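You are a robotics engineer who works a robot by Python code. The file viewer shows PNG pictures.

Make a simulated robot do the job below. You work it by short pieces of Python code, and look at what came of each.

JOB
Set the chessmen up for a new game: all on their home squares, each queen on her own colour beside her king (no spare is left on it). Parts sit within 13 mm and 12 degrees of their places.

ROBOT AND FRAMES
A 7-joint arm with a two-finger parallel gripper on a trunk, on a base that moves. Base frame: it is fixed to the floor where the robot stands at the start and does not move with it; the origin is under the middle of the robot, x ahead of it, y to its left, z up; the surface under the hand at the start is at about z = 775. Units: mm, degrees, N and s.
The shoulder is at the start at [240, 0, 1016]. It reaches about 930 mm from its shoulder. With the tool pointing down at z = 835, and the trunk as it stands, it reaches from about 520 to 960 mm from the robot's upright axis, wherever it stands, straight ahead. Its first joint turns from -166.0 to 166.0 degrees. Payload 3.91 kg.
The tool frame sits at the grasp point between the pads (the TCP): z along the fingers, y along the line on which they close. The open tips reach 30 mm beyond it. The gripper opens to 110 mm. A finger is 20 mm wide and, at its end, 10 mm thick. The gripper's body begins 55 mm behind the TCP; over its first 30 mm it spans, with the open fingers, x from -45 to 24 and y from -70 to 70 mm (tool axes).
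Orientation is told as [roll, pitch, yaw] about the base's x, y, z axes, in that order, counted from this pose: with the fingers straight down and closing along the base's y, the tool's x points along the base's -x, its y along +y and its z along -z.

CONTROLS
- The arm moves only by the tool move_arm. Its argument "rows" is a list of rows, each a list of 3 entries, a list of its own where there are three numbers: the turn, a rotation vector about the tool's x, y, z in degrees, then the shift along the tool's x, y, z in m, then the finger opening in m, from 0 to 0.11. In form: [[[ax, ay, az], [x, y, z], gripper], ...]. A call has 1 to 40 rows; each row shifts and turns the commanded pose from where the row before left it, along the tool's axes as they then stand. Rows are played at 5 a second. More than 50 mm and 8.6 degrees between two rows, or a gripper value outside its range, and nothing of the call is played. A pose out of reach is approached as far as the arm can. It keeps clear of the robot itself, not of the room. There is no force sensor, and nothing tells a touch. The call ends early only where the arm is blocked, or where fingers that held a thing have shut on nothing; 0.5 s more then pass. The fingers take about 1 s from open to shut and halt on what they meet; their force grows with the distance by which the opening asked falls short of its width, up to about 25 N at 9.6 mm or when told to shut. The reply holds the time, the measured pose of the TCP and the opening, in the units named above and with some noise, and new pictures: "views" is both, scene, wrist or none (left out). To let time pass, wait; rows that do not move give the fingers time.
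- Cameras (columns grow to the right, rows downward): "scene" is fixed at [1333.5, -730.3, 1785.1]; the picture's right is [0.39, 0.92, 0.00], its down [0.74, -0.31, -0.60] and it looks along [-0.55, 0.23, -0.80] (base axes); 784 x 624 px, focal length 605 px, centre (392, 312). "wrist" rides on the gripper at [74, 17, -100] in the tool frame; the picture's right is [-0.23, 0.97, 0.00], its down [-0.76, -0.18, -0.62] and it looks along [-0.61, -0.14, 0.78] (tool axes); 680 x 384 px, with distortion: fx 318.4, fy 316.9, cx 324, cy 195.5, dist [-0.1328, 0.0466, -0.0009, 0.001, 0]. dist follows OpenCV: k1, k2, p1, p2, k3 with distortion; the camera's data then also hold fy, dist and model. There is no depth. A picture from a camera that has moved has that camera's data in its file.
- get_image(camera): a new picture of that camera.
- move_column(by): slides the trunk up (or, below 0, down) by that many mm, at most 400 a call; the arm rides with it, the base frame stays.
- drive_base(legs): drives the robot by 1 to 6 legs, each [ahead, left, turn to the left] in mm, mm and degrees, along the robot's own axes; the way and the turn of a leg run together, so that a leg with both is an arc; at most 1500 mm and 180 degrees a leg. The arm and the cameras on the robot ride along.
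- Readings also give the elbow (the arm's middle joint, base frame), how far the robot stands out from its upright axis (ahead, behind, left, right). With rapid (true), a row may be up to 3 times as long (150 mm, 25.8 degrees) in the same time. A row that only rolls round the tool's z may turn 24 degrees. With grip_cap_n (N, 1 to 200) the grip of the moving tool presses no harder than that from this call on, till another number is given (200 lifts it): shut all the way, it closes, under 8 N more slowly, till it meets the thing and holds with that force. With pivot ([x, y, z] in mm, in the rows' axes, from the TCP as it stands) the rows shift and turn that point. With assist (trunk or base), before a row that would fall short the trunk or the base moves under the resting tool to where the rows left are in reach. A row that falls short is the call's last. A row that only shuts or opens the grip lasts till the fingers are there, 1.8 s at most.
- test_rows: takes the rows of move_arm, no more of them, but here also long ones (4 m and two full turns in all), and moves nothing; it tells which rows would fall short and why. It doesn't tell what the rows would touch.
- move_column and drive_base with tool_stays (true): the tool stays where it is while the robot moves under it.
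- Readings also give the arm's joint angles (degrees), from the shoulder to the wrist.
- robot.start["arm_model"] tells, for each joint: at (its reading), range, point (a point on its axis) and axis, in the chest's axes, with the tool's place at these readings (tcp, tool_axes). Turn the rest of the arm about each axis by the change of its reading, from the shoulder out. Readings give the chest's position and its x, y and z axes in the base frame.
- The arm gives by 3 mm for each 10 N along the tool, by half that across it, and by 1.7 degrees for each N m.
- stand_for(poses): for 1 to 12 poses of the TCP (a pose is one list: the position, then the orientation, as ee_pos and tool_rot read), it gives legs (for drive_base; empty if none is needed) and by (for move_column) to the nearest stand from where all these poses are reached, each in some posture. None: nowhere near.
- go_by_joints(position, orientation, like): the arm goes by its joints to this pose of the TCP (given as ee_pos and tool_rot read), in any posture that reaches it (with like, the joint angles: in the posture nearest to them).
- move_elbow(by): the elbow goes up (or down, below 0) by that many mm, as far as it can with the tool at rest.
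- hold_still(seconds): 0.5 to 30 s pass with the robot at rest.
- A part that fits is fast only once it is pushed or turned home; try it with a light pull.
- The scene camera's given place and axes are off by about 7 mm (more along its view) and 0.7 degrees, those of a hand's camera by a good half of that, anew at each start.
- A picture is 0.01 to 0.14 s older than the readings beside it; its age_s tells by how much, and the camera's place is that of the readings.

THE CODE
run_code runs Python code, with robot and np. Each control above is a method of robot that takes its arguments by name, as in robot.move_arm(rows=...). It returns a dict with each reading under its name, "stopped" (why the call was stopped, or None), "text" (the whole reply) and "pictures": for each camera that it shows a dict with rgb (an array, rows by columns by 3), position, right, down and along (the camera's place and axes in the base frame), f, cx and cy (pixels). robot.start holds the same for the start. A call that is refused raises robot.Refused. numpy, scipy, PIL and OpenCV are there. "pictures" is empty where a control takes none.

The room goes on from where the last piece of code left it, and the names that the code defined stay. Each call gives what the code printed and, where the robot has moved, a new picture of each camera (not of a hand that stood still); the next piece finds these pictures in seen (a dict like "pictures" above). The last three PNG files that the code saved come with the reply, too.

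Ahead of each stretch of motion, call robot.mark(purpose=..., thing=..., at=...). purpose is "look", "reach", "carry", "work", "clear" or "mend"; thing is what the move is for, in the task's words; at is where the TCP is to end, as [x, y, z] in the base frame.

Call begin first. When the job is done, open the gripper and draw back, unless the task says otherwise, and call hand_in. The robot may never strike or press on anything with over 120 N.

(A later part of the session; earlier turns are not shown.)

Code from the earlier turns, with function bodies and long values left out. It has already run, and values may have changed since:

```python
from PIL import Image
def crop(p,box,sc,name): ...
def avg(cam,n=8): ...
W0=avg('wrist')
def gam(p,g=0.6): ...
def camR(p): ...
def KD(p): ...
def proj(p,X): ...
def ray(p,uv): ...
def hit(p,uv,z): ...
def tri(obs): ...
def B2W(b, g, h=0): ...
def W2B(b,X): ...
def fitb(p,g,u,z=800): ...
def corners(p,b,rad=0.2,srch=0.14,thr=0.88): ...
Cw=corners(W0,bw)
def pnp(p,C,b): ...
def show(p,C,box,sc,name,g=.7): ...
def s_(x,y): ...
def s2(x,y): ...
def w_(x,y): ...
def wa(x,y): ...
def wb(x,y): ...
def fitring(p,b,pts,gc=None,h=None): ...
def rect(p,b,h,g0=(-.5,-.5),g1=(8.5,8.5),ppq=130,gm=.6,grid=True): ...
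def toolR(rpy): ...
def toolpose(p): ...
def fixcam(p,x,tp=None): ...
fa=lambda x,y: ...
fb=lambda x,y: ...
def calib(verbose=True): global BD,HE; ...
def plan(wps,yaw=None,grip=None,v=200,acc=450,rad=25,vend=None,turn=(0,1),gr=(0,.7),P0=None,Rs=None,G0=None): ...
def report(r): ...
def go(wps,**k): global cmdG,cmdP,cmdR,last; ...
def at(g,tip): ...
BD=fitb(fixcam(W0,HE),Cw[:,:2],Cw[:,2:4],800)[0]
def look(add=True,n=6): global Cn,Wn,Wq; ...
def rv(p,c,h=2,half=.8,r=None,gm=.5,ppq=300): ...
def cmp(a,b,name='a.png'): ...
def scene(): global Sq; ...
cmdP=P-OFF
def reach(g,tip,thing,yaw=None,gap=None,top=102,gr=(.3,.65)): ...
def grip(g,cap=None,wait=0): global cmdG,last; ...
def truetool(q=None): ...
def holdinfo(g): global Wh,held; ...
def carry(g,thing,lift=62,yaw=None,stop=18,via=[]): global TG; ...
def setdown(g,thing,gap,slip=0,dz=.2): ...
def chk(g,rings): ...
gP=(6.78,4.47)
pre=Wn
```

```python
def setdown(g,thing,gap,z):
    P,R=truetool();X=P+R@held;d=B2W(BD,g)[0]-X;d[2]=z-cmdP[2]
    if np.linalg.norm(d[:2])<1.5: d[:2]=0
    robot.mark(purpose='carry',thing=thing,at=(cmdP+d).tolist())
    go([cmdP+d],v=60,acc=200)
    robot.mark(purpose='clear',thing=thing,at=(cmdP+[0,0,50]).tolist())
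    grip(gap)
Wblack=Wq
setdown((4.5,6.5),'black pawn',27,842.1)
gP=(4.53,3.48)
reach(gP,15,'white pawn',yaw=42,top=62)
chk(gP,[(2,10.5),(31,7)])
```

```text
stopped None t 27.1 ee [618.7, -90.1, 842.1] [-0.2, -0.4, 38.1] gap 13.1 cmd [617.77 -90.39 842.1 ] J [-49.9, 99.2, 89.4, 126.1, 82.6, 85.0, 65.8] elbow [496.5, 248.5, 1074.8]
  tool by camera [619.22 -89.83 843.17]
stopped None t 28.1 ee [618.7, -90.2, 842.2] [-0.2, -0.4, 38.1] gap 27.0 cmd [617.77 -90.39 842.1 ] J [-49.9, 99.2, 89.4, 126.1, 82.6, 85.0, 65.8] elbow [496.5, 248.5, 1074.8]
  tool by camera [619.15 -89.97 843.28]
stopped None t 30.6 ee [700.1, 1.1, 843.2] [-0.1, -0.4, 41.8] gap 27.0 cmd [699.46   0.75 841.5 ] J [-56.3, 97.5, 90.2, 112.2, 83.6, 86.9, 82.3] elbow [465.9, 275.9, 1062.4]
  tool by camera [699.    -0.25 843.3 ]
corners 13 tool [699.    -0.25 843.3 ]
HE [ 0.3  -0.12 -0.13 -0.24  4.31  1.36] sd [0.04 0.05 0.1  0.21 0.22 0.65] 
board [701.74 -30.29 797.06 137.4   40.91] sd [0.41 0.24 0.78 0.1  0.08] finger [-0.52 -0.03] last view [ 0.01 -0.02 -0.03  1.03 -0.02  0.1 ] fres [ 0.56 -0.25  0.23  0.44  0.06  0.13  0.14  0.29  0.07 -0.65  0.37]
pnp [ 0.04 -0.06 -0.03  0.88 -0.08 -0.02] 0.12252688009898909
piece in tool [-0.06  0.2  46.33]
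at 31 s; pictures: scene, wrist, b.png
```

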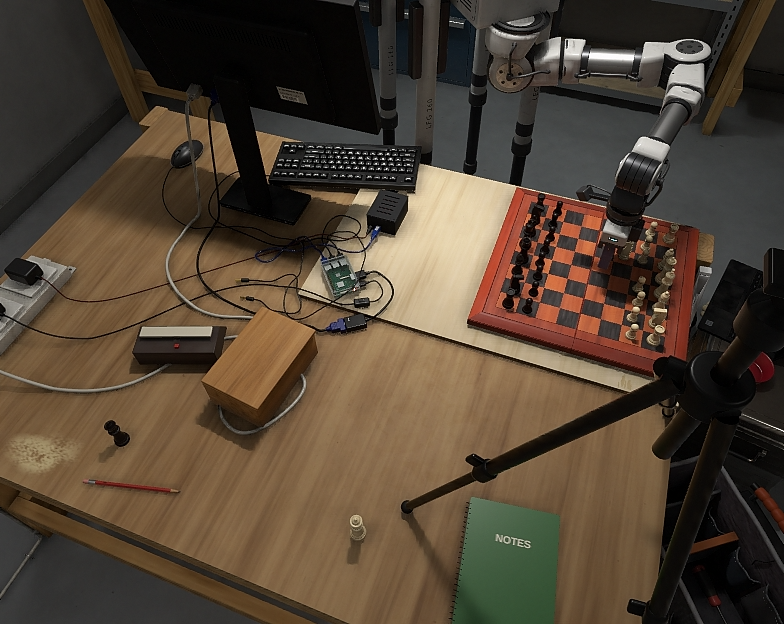

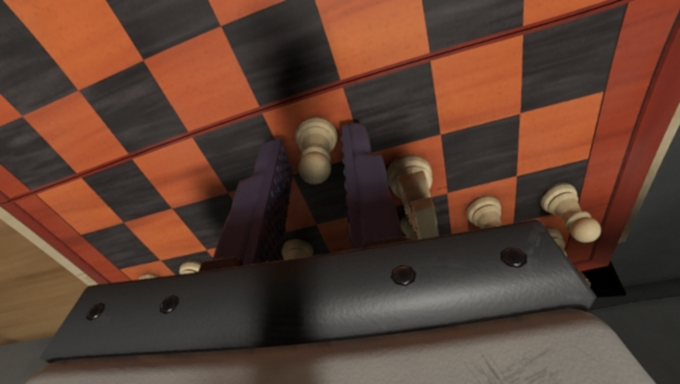

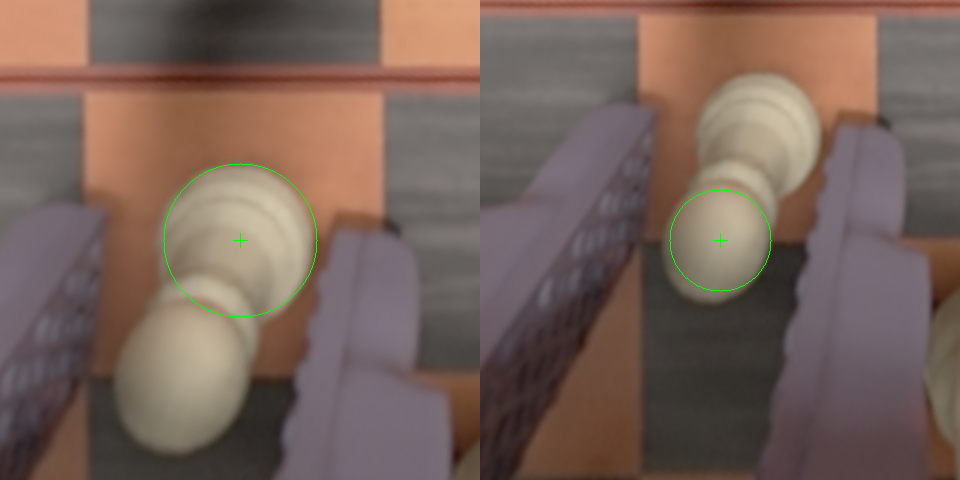

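```python
gN=(5.52,2.53)
Image.fromarray(np.hstack([rv(Wq,gN,2,r=12),rv(Wq,gN,47,r=12),rv(pnp(fixcam(W0,HE),Cw,BD)[0],gN,47,r=12)])).save('b.png')
grip(0,20,2)
assert 11<last['finger_gap']<16
look(False);holdinfo(gP);zg=cmdP[2];OFF=np.array([.8,-.8,1.2])
carry((4.5,1.5),'white pawn',lift=34,yaw=47,stop=8)
```

```text
stopped None t 32.2 ee [700.2, 1.1, 843.2] [-0.1, -0.5, 41.8] gap 12.9 cmd [699.46   0.75 841.5 ] J [-56.3, 97.5, 90.2, 112.2, 83.6, 86.9, 82.3] elbow [465.9, 275.9, 1062.4]
  tool by camera [699.02  -0.23 843.32]
corners 14 tool [699.02  -0.23 843.32]
pnp [ 0.04 -0.06 -0.03  0.95 -0.12 -0.04] 0.13345801785640748
base of piece in tool [ 0.    0.27 46.33] true-cmd [ 0.62 -1.06  1.89]
stopped None t 34.6 ee [755.7, 58.7, 851.5] [-0.2, -0.1, 46.7] gap 12.9 cmd [755.12  59.62 850.19] J [-56.5, 97.3, 90.4, 99.3, 83.0, 88.3, 90.5] elbow [466.0, 279.2, 1062.1]
  tool by camera [757.03  60.02 851.03]
corners 12 tool [757.03  60.02 851.03]
HE [ 0.29 -0.11 -0.09 -0.26  4.41  1.32] sd [0.03 0.05 0.1  0.21 0.21 0.65] 
board [702.12 -30.14 796.76 137.36  40.98] sd [0.43 0.24 0.77 0.1  0.08] finger [-0.52 -0.03] last view [-0.01  0.01 -0.07 -1.53 -1.24 -0.02] fres [ 0.49 -0.14  0.18  0.52 -0.18  0.02  0.13  0.27 -0.11 -0.77  0.27]
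pnp [-0.08  0.05 -0.08 -1.46 -0.91  0.06] 0.09308590286491762
base now [[4.52 1.52]] height 7.875041837872573 true-cmd [ 0.41 -0.76  0.78]
at 35 s; pictures: scene, wrist, b.png, a.png
```

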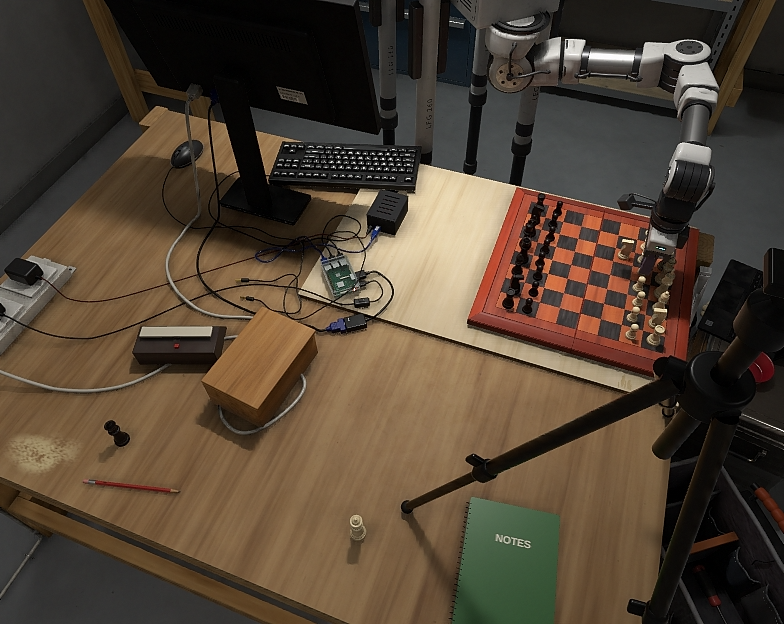

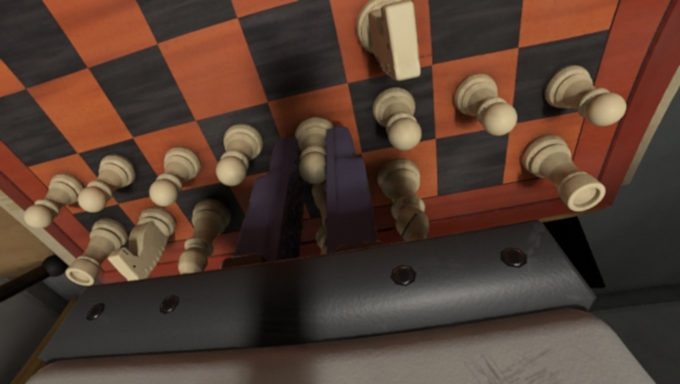

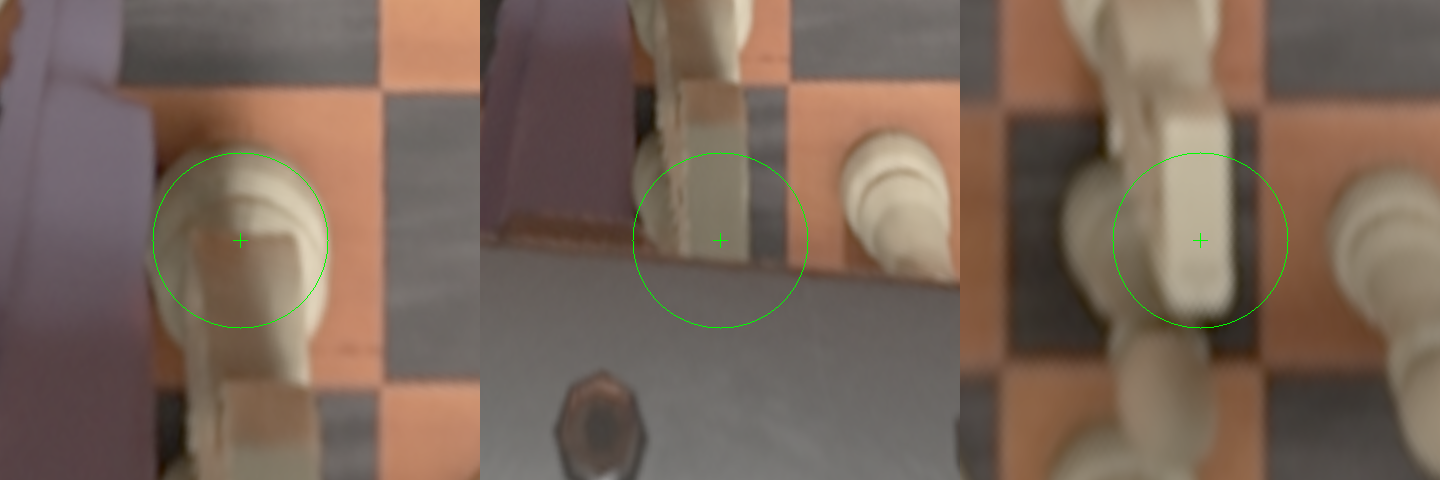

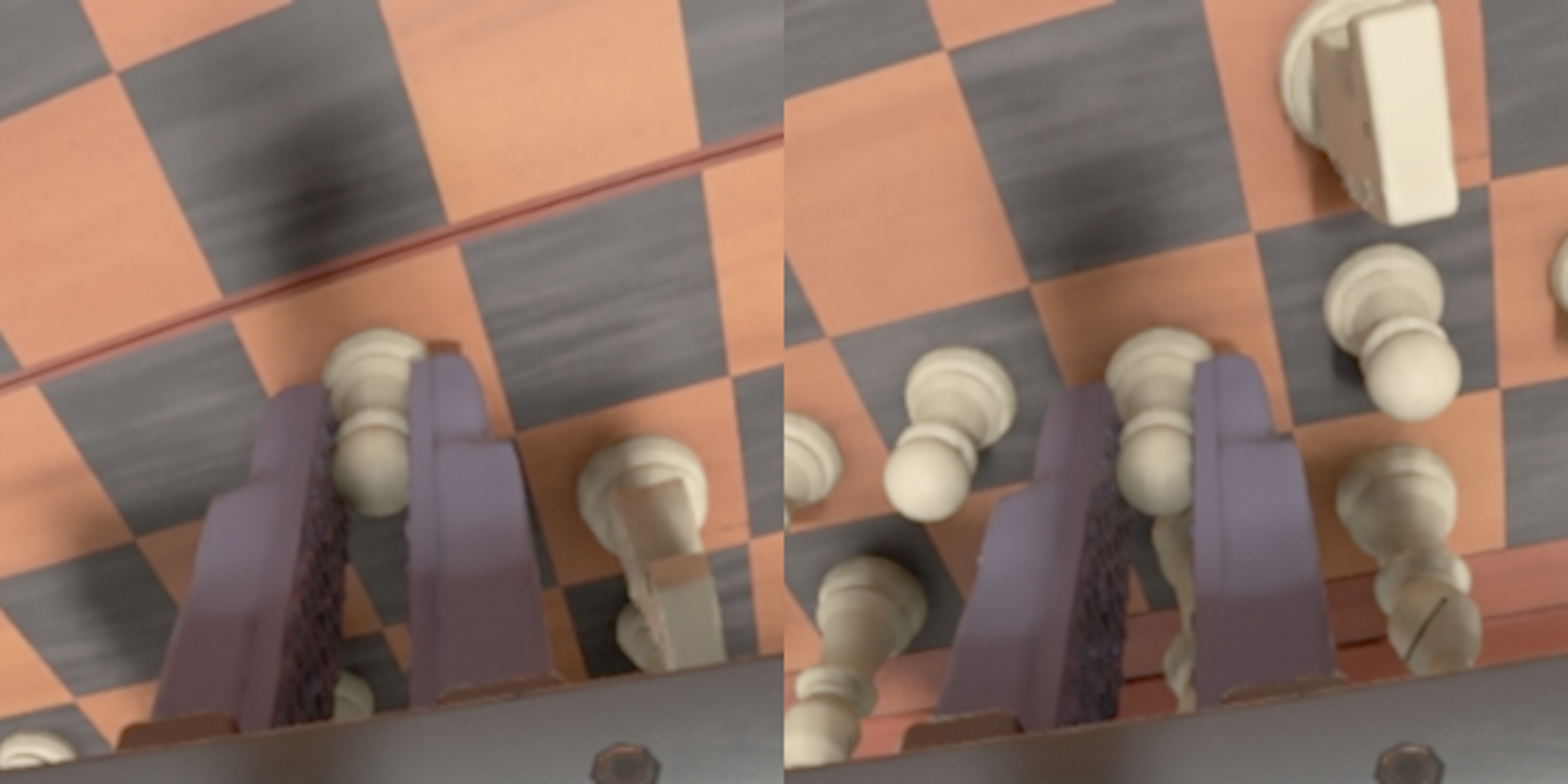

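```python
Wwhite=Wq
setdown((4.5,1.5),'white pawn',26,842.2)
gN=(5.51,2.53)
reach(gN,17,'white knight',yaw=47.4,top=72)
chk(gN,[(2,12),(47,12)])
Image.fromarray(rect(Wwhite,BD,2,(-.3,-.8),(8.3,3),160,.8)).save('a.png')
```

```text
stopped None t 35.7 ee [755.1, 59.5, 844.1] [-0.2, -0.1, 46.7] gap 12.9 cmd [755.12  59.62 842.2 ] J [-56.4, 96.7, 91.0, 99.4, 83.6, 87.7, 90.5] elbow [467.3, 279.9, 1060.3]
  tool by camera [755.41  61.61 843.28]
stopped None t 36.4 ee [755.1, 59.5, 844.0] [-0.2, -0.1, 47.1] gap 25.7 cmd [755.12  59.62 842.2 ] J [-56.4, 96.7, 91.0, 99.4, 83.6, 87.7, 90.0] elbow [467.3, 279.9, 1060.3]
  tool by camera [757.27  59.35 843.15]
stopped None t 38.8 ee [696.4, 55.3, 843.7] [-0.2, -0.1, 47.1] gap 25.7 cmd [696.6   56.88 842.56] J [-63.3, 97.4, 90.3, 112.1, 83.4, 86.8, 84.1] elbow [430.3, 302.0, 1064.2]
  tool by camera [697.01  56.71 842.38]
corners 13 tool [697.01  56.71 842.38]
HE [ 0.29 -0.12 -0.08 -0.22  4.45  1.28] sd [0.03 0.05 0.09 0.21 0.19 0.65] 
board [702.27 -29.97 796.63 137.35  41.02] sd [0.37 0.27 0.76 0.09 0.08] finger [-0.51 -0.03] last view [ 0.    0.   -0.02 -0.14 -1.39  0.  ] fres [ 0.49 -0.1   0.22  0.61 -0.32  0.01  0.19  0.37 -0.26 -0.9   0.16]
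pnp [ 0.03 -0.01 -0.02 -0.19 -1.44 -0.03] 0.13958307575428205
piece in tool [-1.27  0.31 45.75]
at 39 s; pictures: scene, wrist, b.png, a.png
```

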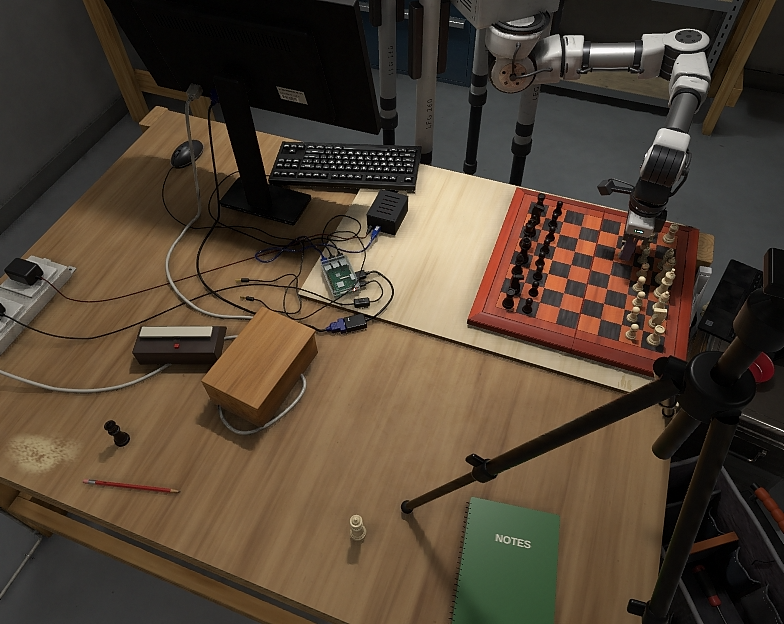

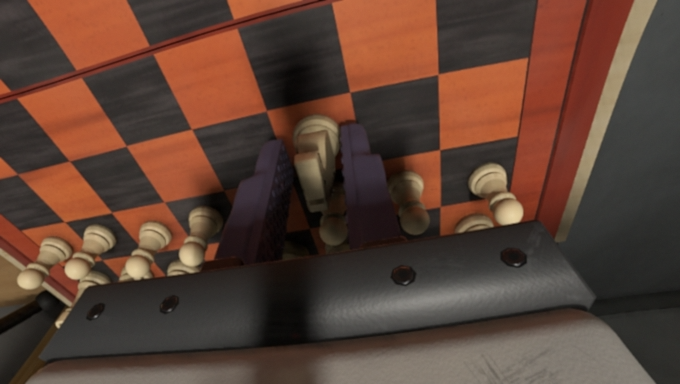

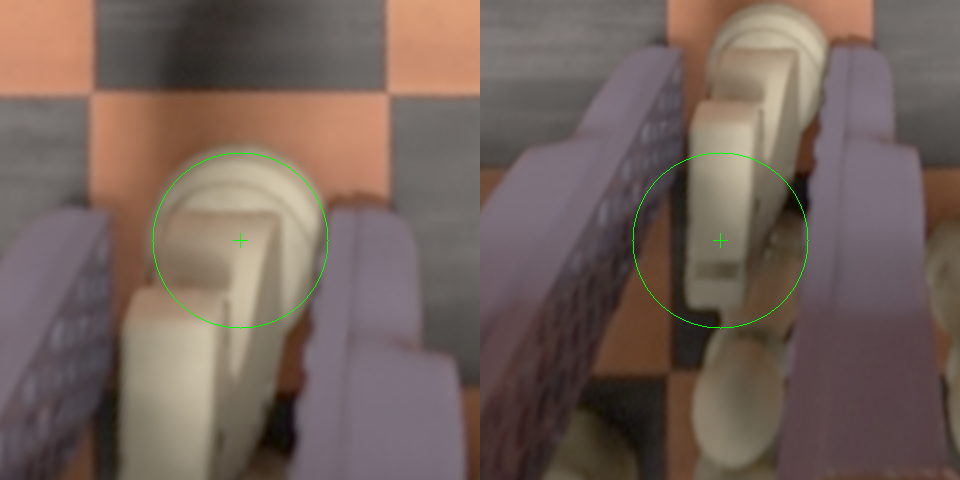

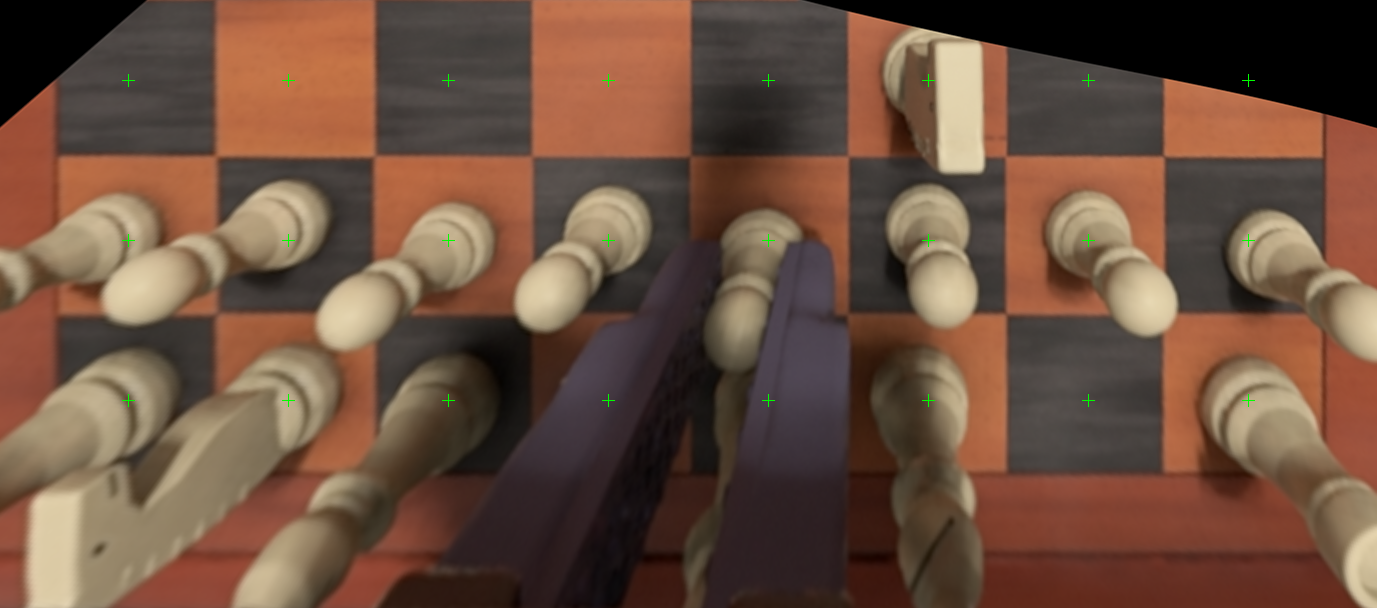

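```python
pre=Wn
grip(0,20,2)
look(False);cmp(pre,Wn);holdinfo(gN);zg=cmdP[2]
```

```text
stopped None t 40.4 ee [696.4, 55.4, 843.8] [-0.2, -0.1, 47.1] gap 11.7 cmd [696.6   56.88 842.56] J [-63.3, 97.4, 90.3, 112.1, 83.4, 86.8, 84.1] elbow [430.3, 302.0, 1064.2]
  tool by camera [696.92  56.7  842.38]
corners 12 tool [696.92  56.7  842.38]
pnp [ 0.03 -0.01 -0.02 -0.13 -1.38 -0.01] 0.13471811638509512
base of piece in tool [-1.26  0.25 45.77] true-cmd [ 0.22 -1.54 -0.16]
at 40 s; pictures: scene, wrist, a.png
```

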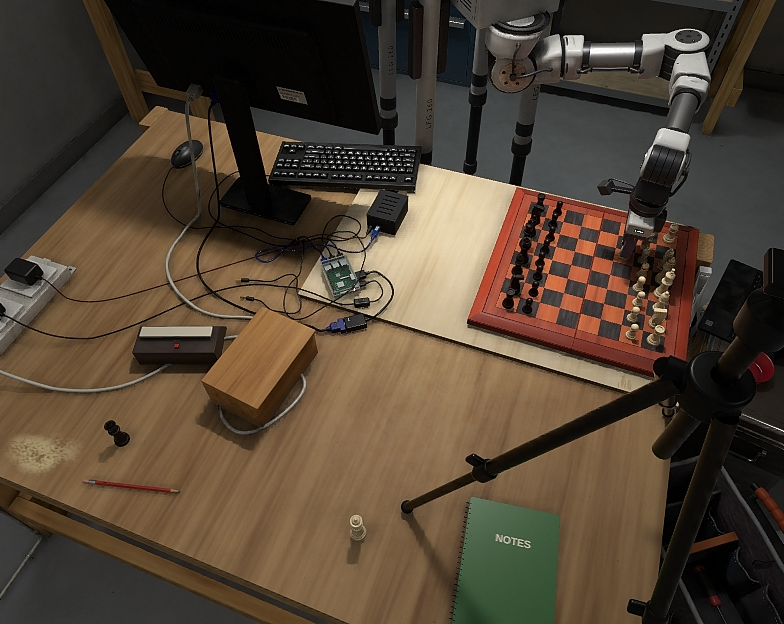

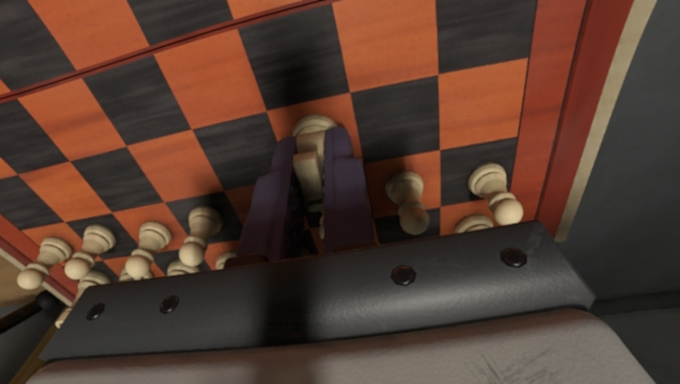

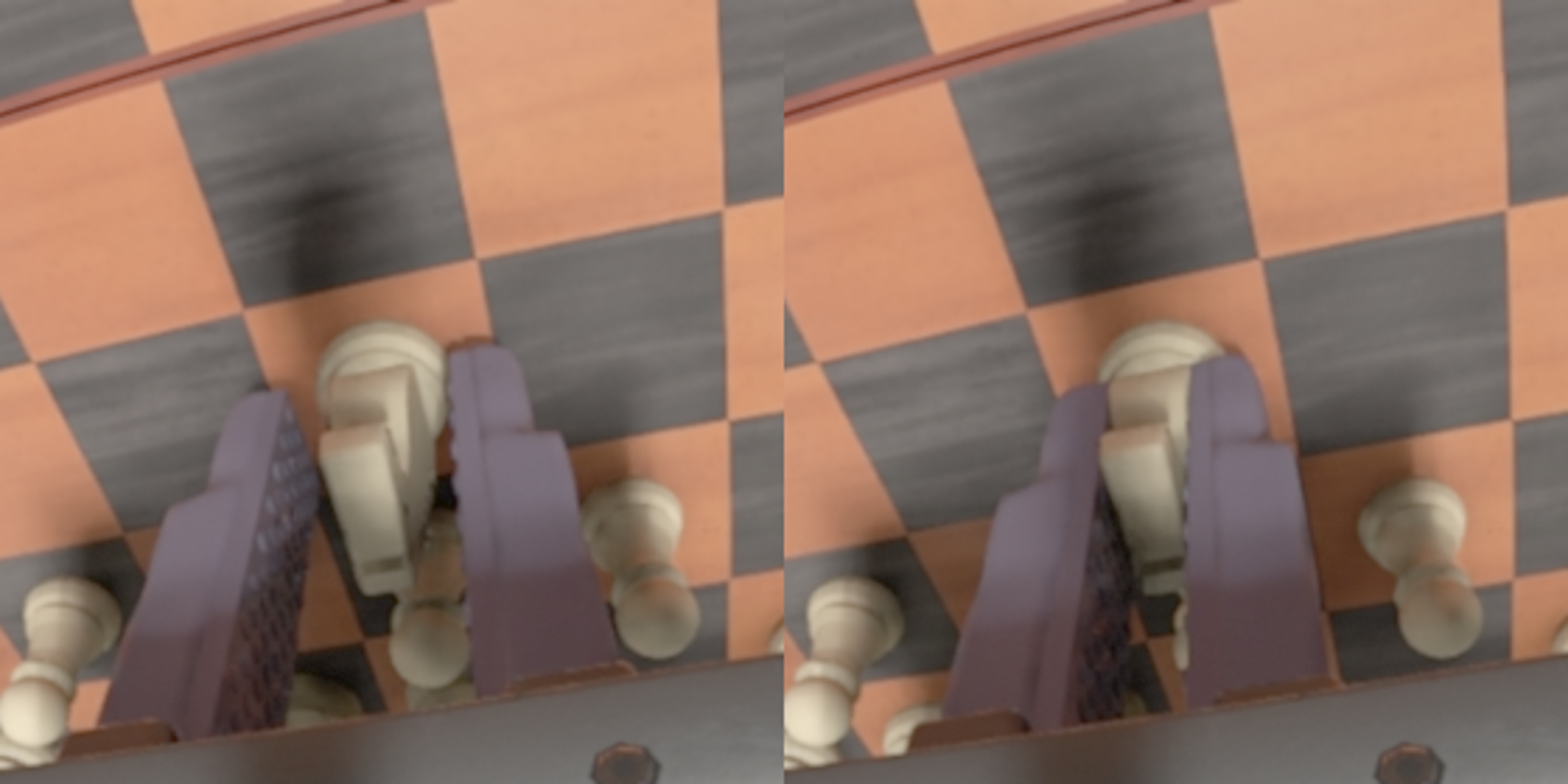

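```python
held[1]=0;OFF=np.array([.4,-1.1,.5])
carry((6.5,.5),'white knight',lift=68,stop=10)
```

```text
stopped None t 43.3 ee [723.4, 144.9, 853.2] [-0.2, -0.1, 47.2] gap 11.7 cmd [722.86 145.27 851.9 ] J [-68.2, 96.8, 89.4, 102.4, 83.3, 88.9, 98.5] elbow [405.0, 318.3, 1057.7]
  tool by camera [723.17 144.03 852.4 ]
corners 9 tool [723.17 144.03 852.4 ]
HE [ 0.3  -0.11 -0.1  -0.23  4.41  1.3 ] sd [0.03 0.05 0.08 0.2  0.17 0.65] 
board [702.06 -30.1  796.76 137.38  40.97] sd [0.34 0.23 0.74 0.08 0.07] finger [-0.51 -0.03] last view [-0.01 -0.01 -0.01  0.23  0.3   0.44] fres [ 0.52 -0.16  0.22  0.55 -0.19  0.07  0.13  0.32 -0.18 -0.85  0.21]
pnp [-0.05 -0.   -0.02  0.25  0.49  0.42] 0.14945404532749249
base now [[6.5  0.48]] height 10.259283894322607 true-cmd [ 0.58 -0.86  0.89]
at 43 s; pictures: scene, wrist, a.png
```

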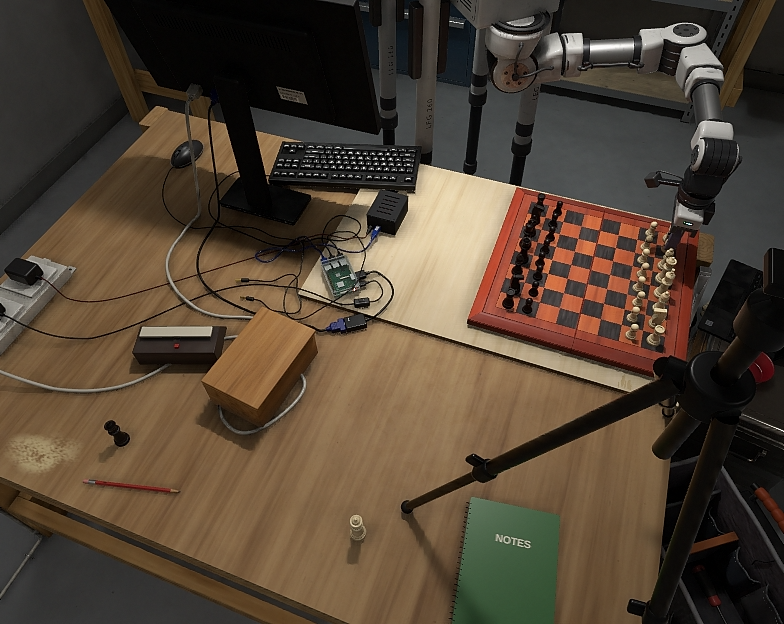

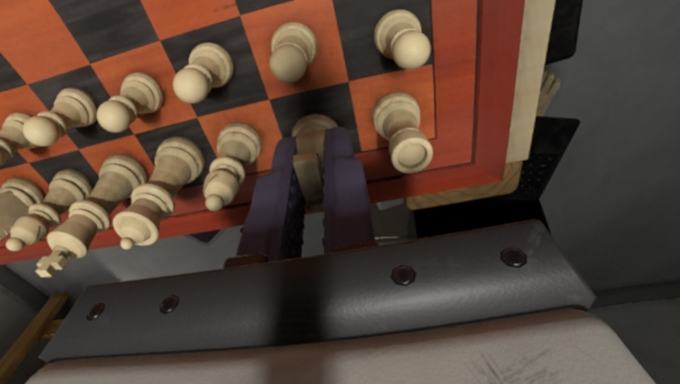

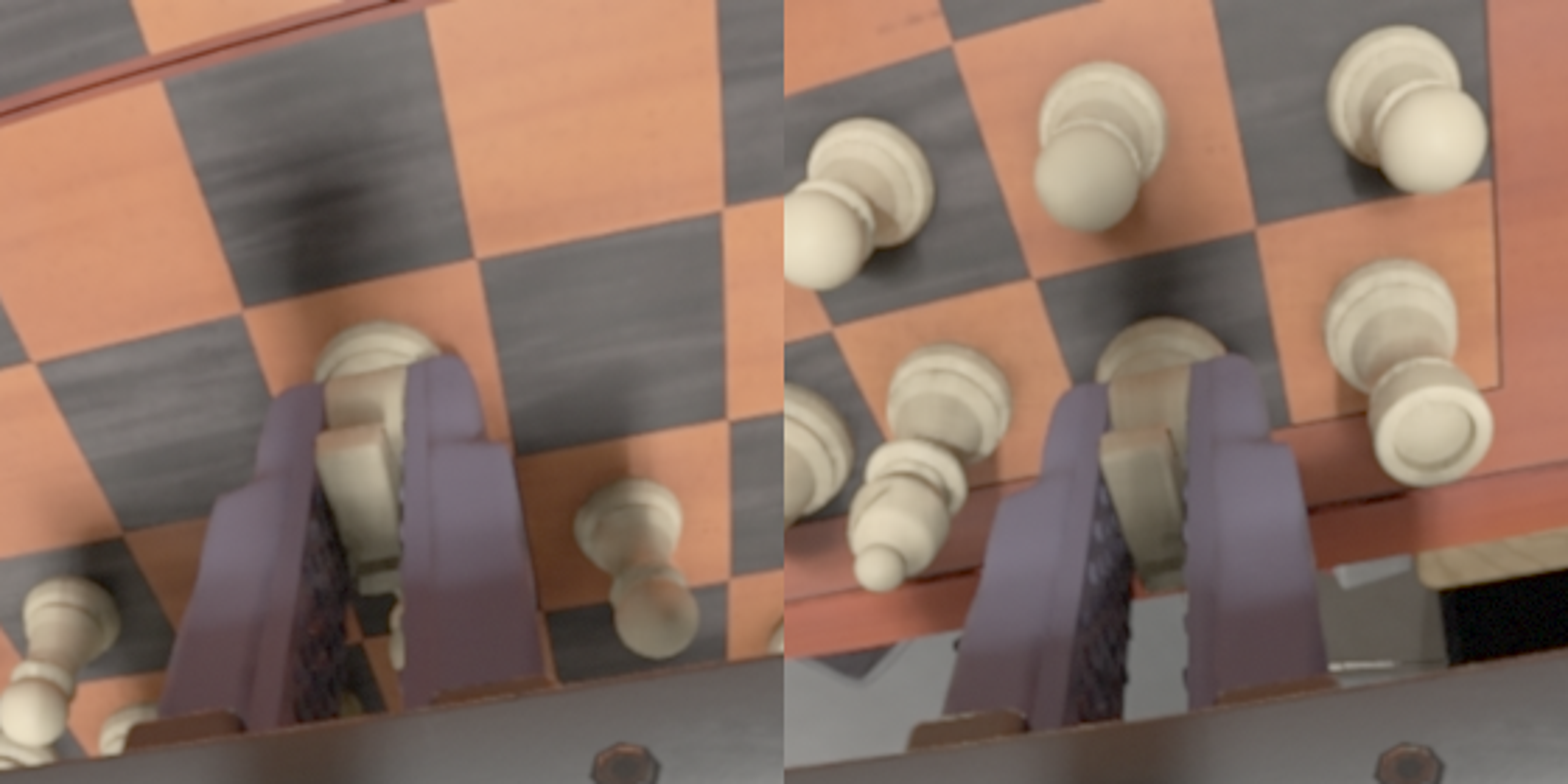

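```python
Wside=Wq
gWQ=(4.52,.52);gWK=(3.56,.48)
Image.fromarray(np.vstack([np.hstack([rv(Wq,gg,2,r=13,gm=.9),rv(Wq,gg,42,r=10,gm=.9),rv(Wq,gg,61,r=9.5,gm=.9)]) for gg in (gWQ,gWK)])).save('b.png')
prof={'P':[(3,10.5),(23,6.5),(31,7.2),(36,5)],'B':[(3,12),(33,9),(42,7.5),(53,3)],'K':[(3,13.5),(42,10.3),(61,9.5),(72,5)],'Q':[(3,13.5),(42,10.3),(61,10.3)]}
def clear(g,yaw,tip,gap,nb):
    R=toolR([0,0,yaw]);out=[]
    for k,gg in nb:
        d=R.T@(B2W(BD,gg)[0]-B2W(BD,g)[0]);m=99
        for h,r in prof[k]:
            if h<tip-3: continue
            t=9.5 if h<tip+25 else 14
            m=min(m,np.hypot(max(abs(d[0])-10,0),max(abs(d[1])-gap/2-t,gap/2-abs(d[1]),0))-r)
        out.append(m)
    return np.array(out)
for y in(10,2,-5,-10,-20,-30,-43):
    print(y,clear(gWQ,y,30,33,[('K',gWK),('B',(5.47,.52)),('P',(4.52,1.52)),('P',(3.5,1.56)),('P',(5.5,1.58))]),clear(gWK,y,28,33,[('B',(2.52,.5)),('P',(3.5,1.56)),('P',(2.52,1.47))]))
```

```text
10 [ 5.46  5.49 15.35 25.87 42.89] [ 8.35 16.63 25.28]
2 [ 8.85  8.75 11.84 26.48 43.78] [11.26 13.43 25.59]
-5 [11.85 11.82  9.14 26.05 41.56] [14.25 11.19 24.93]
-10 [13.71 13.78  7.58 25.29 40.05] [16.44 10.04 24.19]
-20 [16.79 16.97  5.94 24.62 36.56] [20.01  9.28 23.83]
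-30 [19.97 20.1   6.78 25.53 32.21] [23.04 10.51 25.04]
-43 [22.45 24.17  7.77 28.78 27.51] [27.31 11.03 28.64]
at 43 s; pictures: b.png
```

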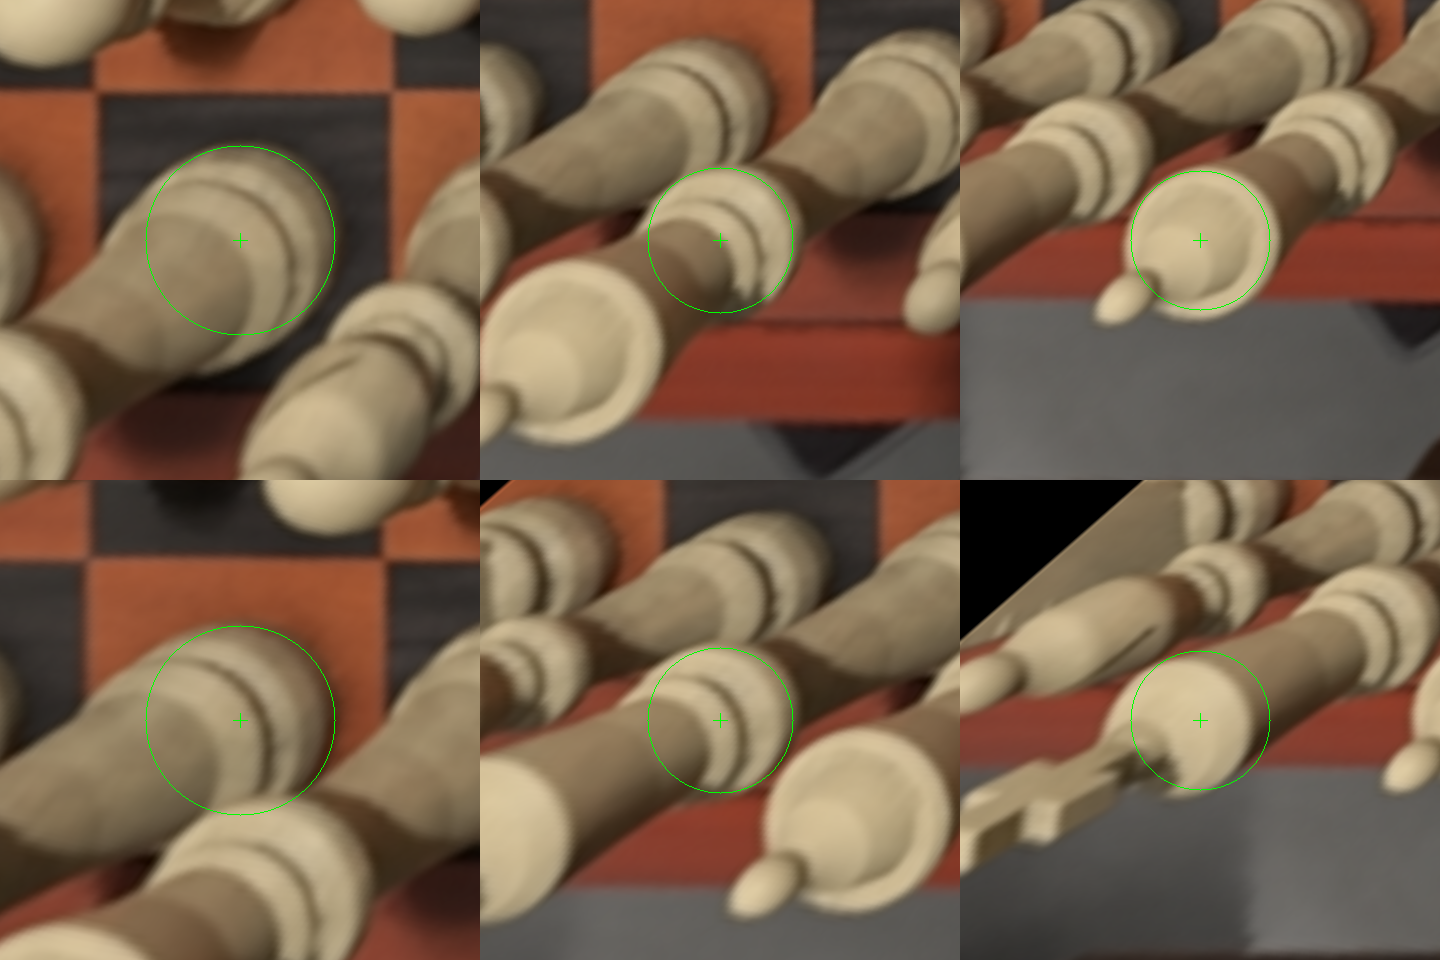

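```python
def reach(g,tip,thing,yaw=None,gap=None,top=102):
    T=at(g,tip)-OFF;z=BD[2]+30+top
    robot.mark(purpose='reach',thing=thing,at=T.tolist())
    W=[np.r_[cmdP[:2],z],np.r_[T[:2],z],T]
    l1=z-cmdP[2];l2=np.linalg.norm(W[1]-W[0]);l3=z-T[2];L=l1+l2+l3
    tr=(max(0,l1-38)/L,(l1+l2+22)/L)
    go(W,yaw=yaw,grip=gap,v=140,acc=220,rad=20,turn=tr,gr=((l1-25)/L,(l1+5)/L))
setdown((6.5,.5),'white knight',22,842.2)
gWQ=(4.525,.515);gWK=(3.51,.49)
reach(gWQ,31,'white queen',yaw=-3,gap=36,top=108)
chk(gWQ,[(2,13),(42,10),(61,10)])
```

```text
stopped None t 44.4 ee [723.4, 146.2, 844.4] [-0.2, -0.1, 47.1] gap 11.7 cmd [722.86 145.27 842.2 ] J [-68.3, 96.2, 90.2, 102.6, 84.0, 88.3, 98.5] elbow [404.2, 318.2, 1057.3]
  tool by camera [723.   145.55 844.6 ]
stopped None t 45.2 ee [723.4, 146.3, 844.5] [-0.2, -0.1, 47.1] gap 22.5 cmd [722.86 145.27 842.2 ] J [-68.3, 96.2, 90.2, 102.6, 84.0, 88.3, 98.5] elbow [404.2, 318.2, 1057.3]
  tool by camera [723.   145.66 844.6 ]
stopped None t 49.1 ee [783.3, 90.5, 858.5] [-0.3, -0.5, -2.8] gap 36.4 cmd [782.52  90.61 857.26] J [-55.8, 94.9, 87.8, 92.0, 85.1, 91.5, 146.4] elbow [471.7, 277.7, 1048.4]
  tool by camera [783.13  91.54 859.16]
corners 10 tool [783.13  91.54 859.16]
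HE [ 0.3  -0.12 -0.08 -0.24  4.42  1.32] sd [0.03 0.05 0.08 0.2  0.17 0.65] 
board [702.29 -30.06 796.61 137.36  41.01] sd [0.31 0.22 0.72 0.08 0.06] finger [-0.52 -0.03] last view [ 0.    0.01 -0.03 -0.55 -0.15 -0.37] fres [ 0.52 -0.13  0.23  0.55 -0.17  0.01  0.19  0.34 -0.11 -0.76  0.28]
pnp [-0.13  0.04 -0.05 -0.34  0.15 -0.79] 0.06928737284751653
piece in tool [-0.35 -1.32 61.79]
at 49 s; pictures: scene, wrist, b.png
```

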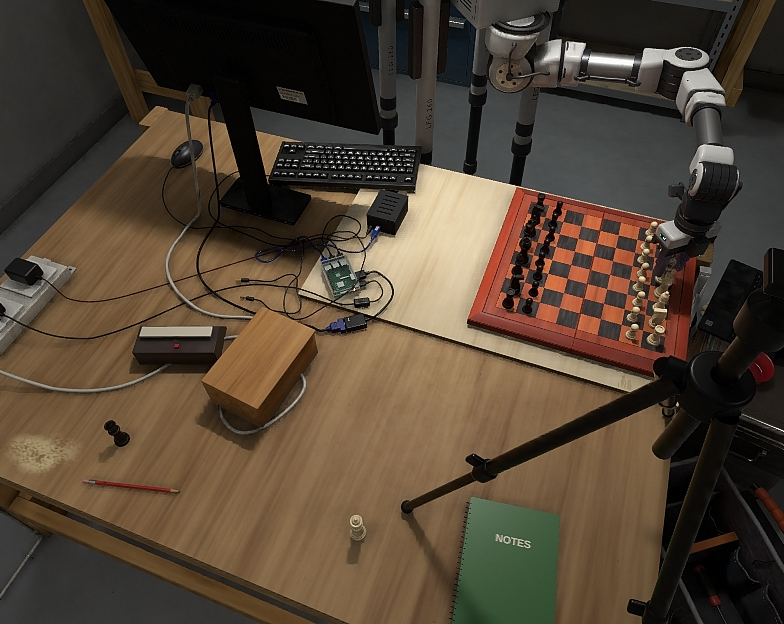

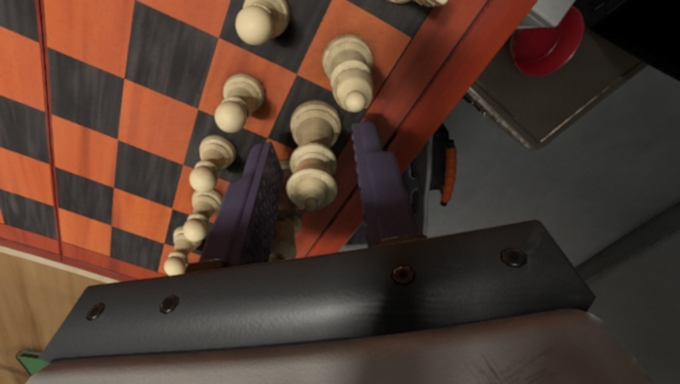

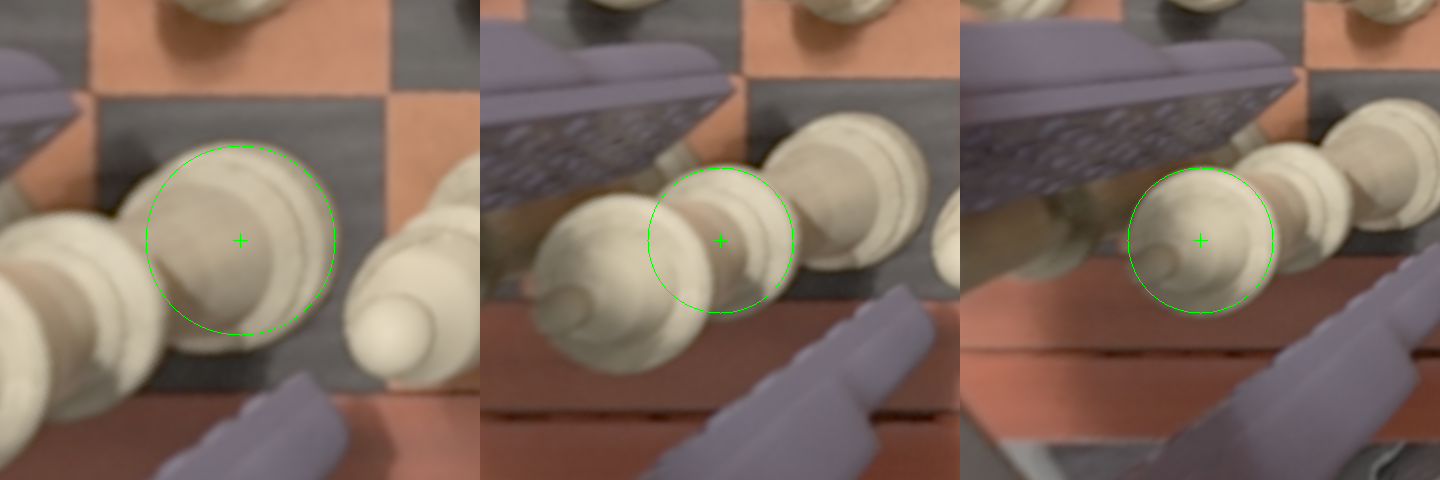

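```python
grip(0,20,2)
assert 17<last['finger_gap']<22
look(False);holdinfo(gWQ);held[1]=0;zg=cmdP[2];print(zg,last['ee_pos'])
OFF=np.array([.4,0,1.])
gT=(4.45,2.7)
carry(gT,'white queen',lift=64,stop=8)
```

```text
stopped None t 50.4 ee [782.7, 89.8, 860.0] [-0.2, -0.5, -2.8] gap 18.6 cmd [782.52  90.61 857.26] J [-55.7, 94.9, 87.8, 92.0, 85.0, 91.6, 146.4] elbow [471.1, 280.1, 1047.4]
  tool by camera [782.94  91.07 859.54]
corners 10 tool [782.94  91.07 859.54]
pnp [-0.11  0.02  0.11 -0.26  0.36 -0.76] 0.06706685890558607
base of piece in tool [-0.35 -1.33 62.21] true-cmd [0.17 0.77 1.54]
857.2594146297772 [782.7, 89.8, 860.0]
stopped None t 53.2 ee [723.7, 21.9, 868.5] [-0.2, -0.5, -2.8] gap 18.6 cmd [724.07  21.68 865.81] J [-56.4, 95.9, 86.0, 106.6, 83.3, 91.7, 132.3] elbow [464.7, 279.0, 1058.8]
  tool by camera [725.24  23.98 868.27]
corners 12 tool [725.24  23.98 868.27]
HE [ 0.29 -0.11 -0.07 -0.26  4.43  1.31] sd [0.03 0.04 0.08 0.2  0.17 0.65] 
board [702.41 -30.01 796.53 137.35  41.03] sd [0.3  0.22 0.71 0.07 0.06] finger [-0.52 -0.03] last view [ 0.01  0.02 -0.04 -0.55 -0.35 -0.07] fres [ 0.54 -0.08  0.25  0.57 -0.18 -0.03  0.23  0.36 -0.06 -0.7   0.32]
pnp [ 0.    0.11 -0.06 -0.21 -0.28  0.02] 0.12249050193744285
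base now [[4.47 2.66]] height 9.409897165478583 true-cmd [0.75 1.95 2.34]
at 53 s; pictures: scene, wrist, a.png
```

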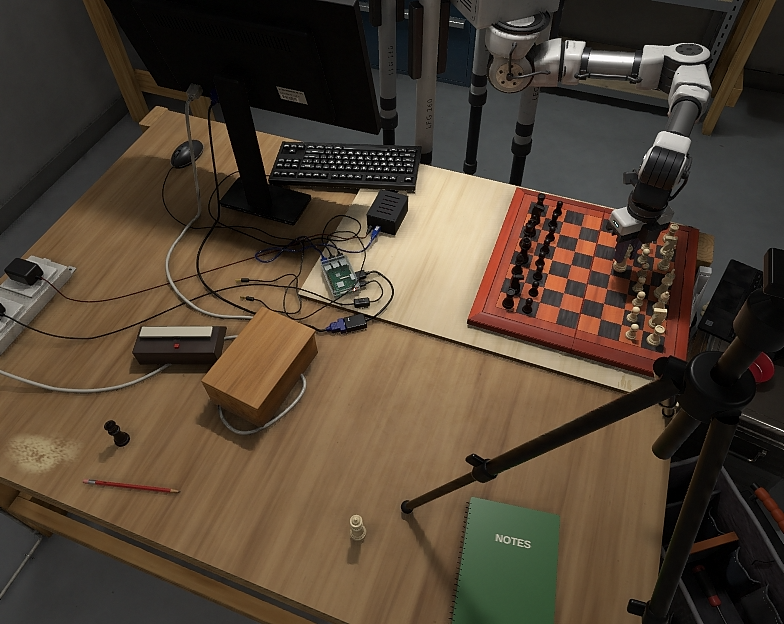

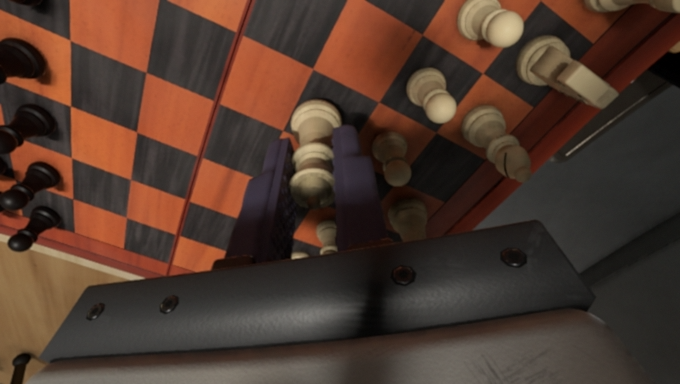

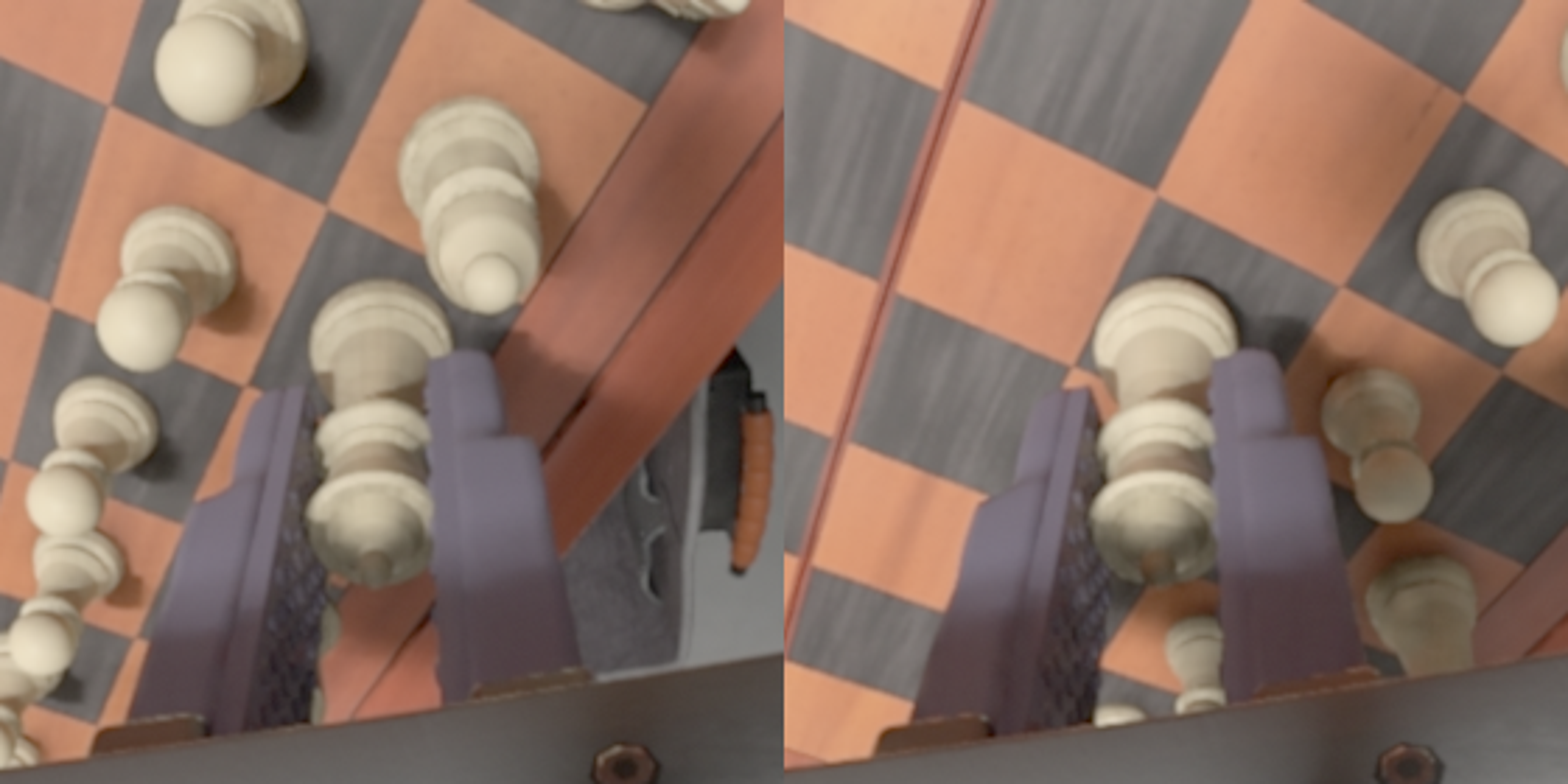

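```python
gT=(4.47,2.66)
Image.fromarray(np.hstack([rv(Wq,gWK,2,r=13),rv(Wq,(6.5,.5),2,r=12),rv(Wq,(6.5,.5),47,r=12)])).save('a.png')
setdown(gT,'white queen',35,856.9)
OFF=np.array([.3,.8,1.6])
reach(gWK,28,'white king',yaw=-3,top=106)
chk(gWK,[(2,13),(42,10),(61,9)])
```

```text
stopped None t 54.2 ee [724.1, 21.7, 859.0] [-0.2, -0.5, -2.8] gap 18.6 cmd [724.07  21.68 856.9 ] J [-56.4, 95.3, 86.9, 106.8, 84.2, 91.0, 132.2] elbow [469.1, 276.9, 1050.5]
  tool by camera [724.34  22.5  859.08]
stopped None t 55.0 ee [724.4, 20.4, 859.0] [-0.2, -0.5, -2.8] gap 34.7 cmd [724.07  21.68 856.9 ] J [-56.4, 95.3, 87.0, 106.9, 84.3, 91.0, 132.1] elbow [469.1, 276.9, 1050.5]
  tool by camera [724.15  22.41 857.39]
stopped None t 57.9 ee [815.2, 61.6, 853.7] [0.0, -0.4, -2.9] gap 34.7 cmd [814.47  61.51 852.93] J [-48.7, 94.5, 88.7, 85.0, 85.9, 91.5, 146.5] elbow [503.4, 246.2, 1046.5]
  tool by camera [814.38  62.1  853.81]
corners 8 tool [814.38  62.1  853.81]
HE [ 0.3  -0.11 -0.08 -0.26  4.43  1.3 ] sd [0.03 0.04 0.07 0.2  0.17 0.65] 
board [702.25 -30.04 796.66 137.36  41.  ] sd [0.29 0.21 0.7  0.07 0.06] finger [-0.52 -0.02] last view [-0.   -0.    0.03  0.43  0.22  0.14] fres [ 0.54 -0.1   0.24  0.57 -0.19  0.    0.19  0.34 -0.09 -0.75  0.29]
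pnp [ 0.04 -0.01  0.06  0.3   0.12  0.3 ] 0.2475933561046052
piece in tool [ 0.51 -0.35 57.45]
at 58 s; pictures: scene, wrist, a.png, b.png
```

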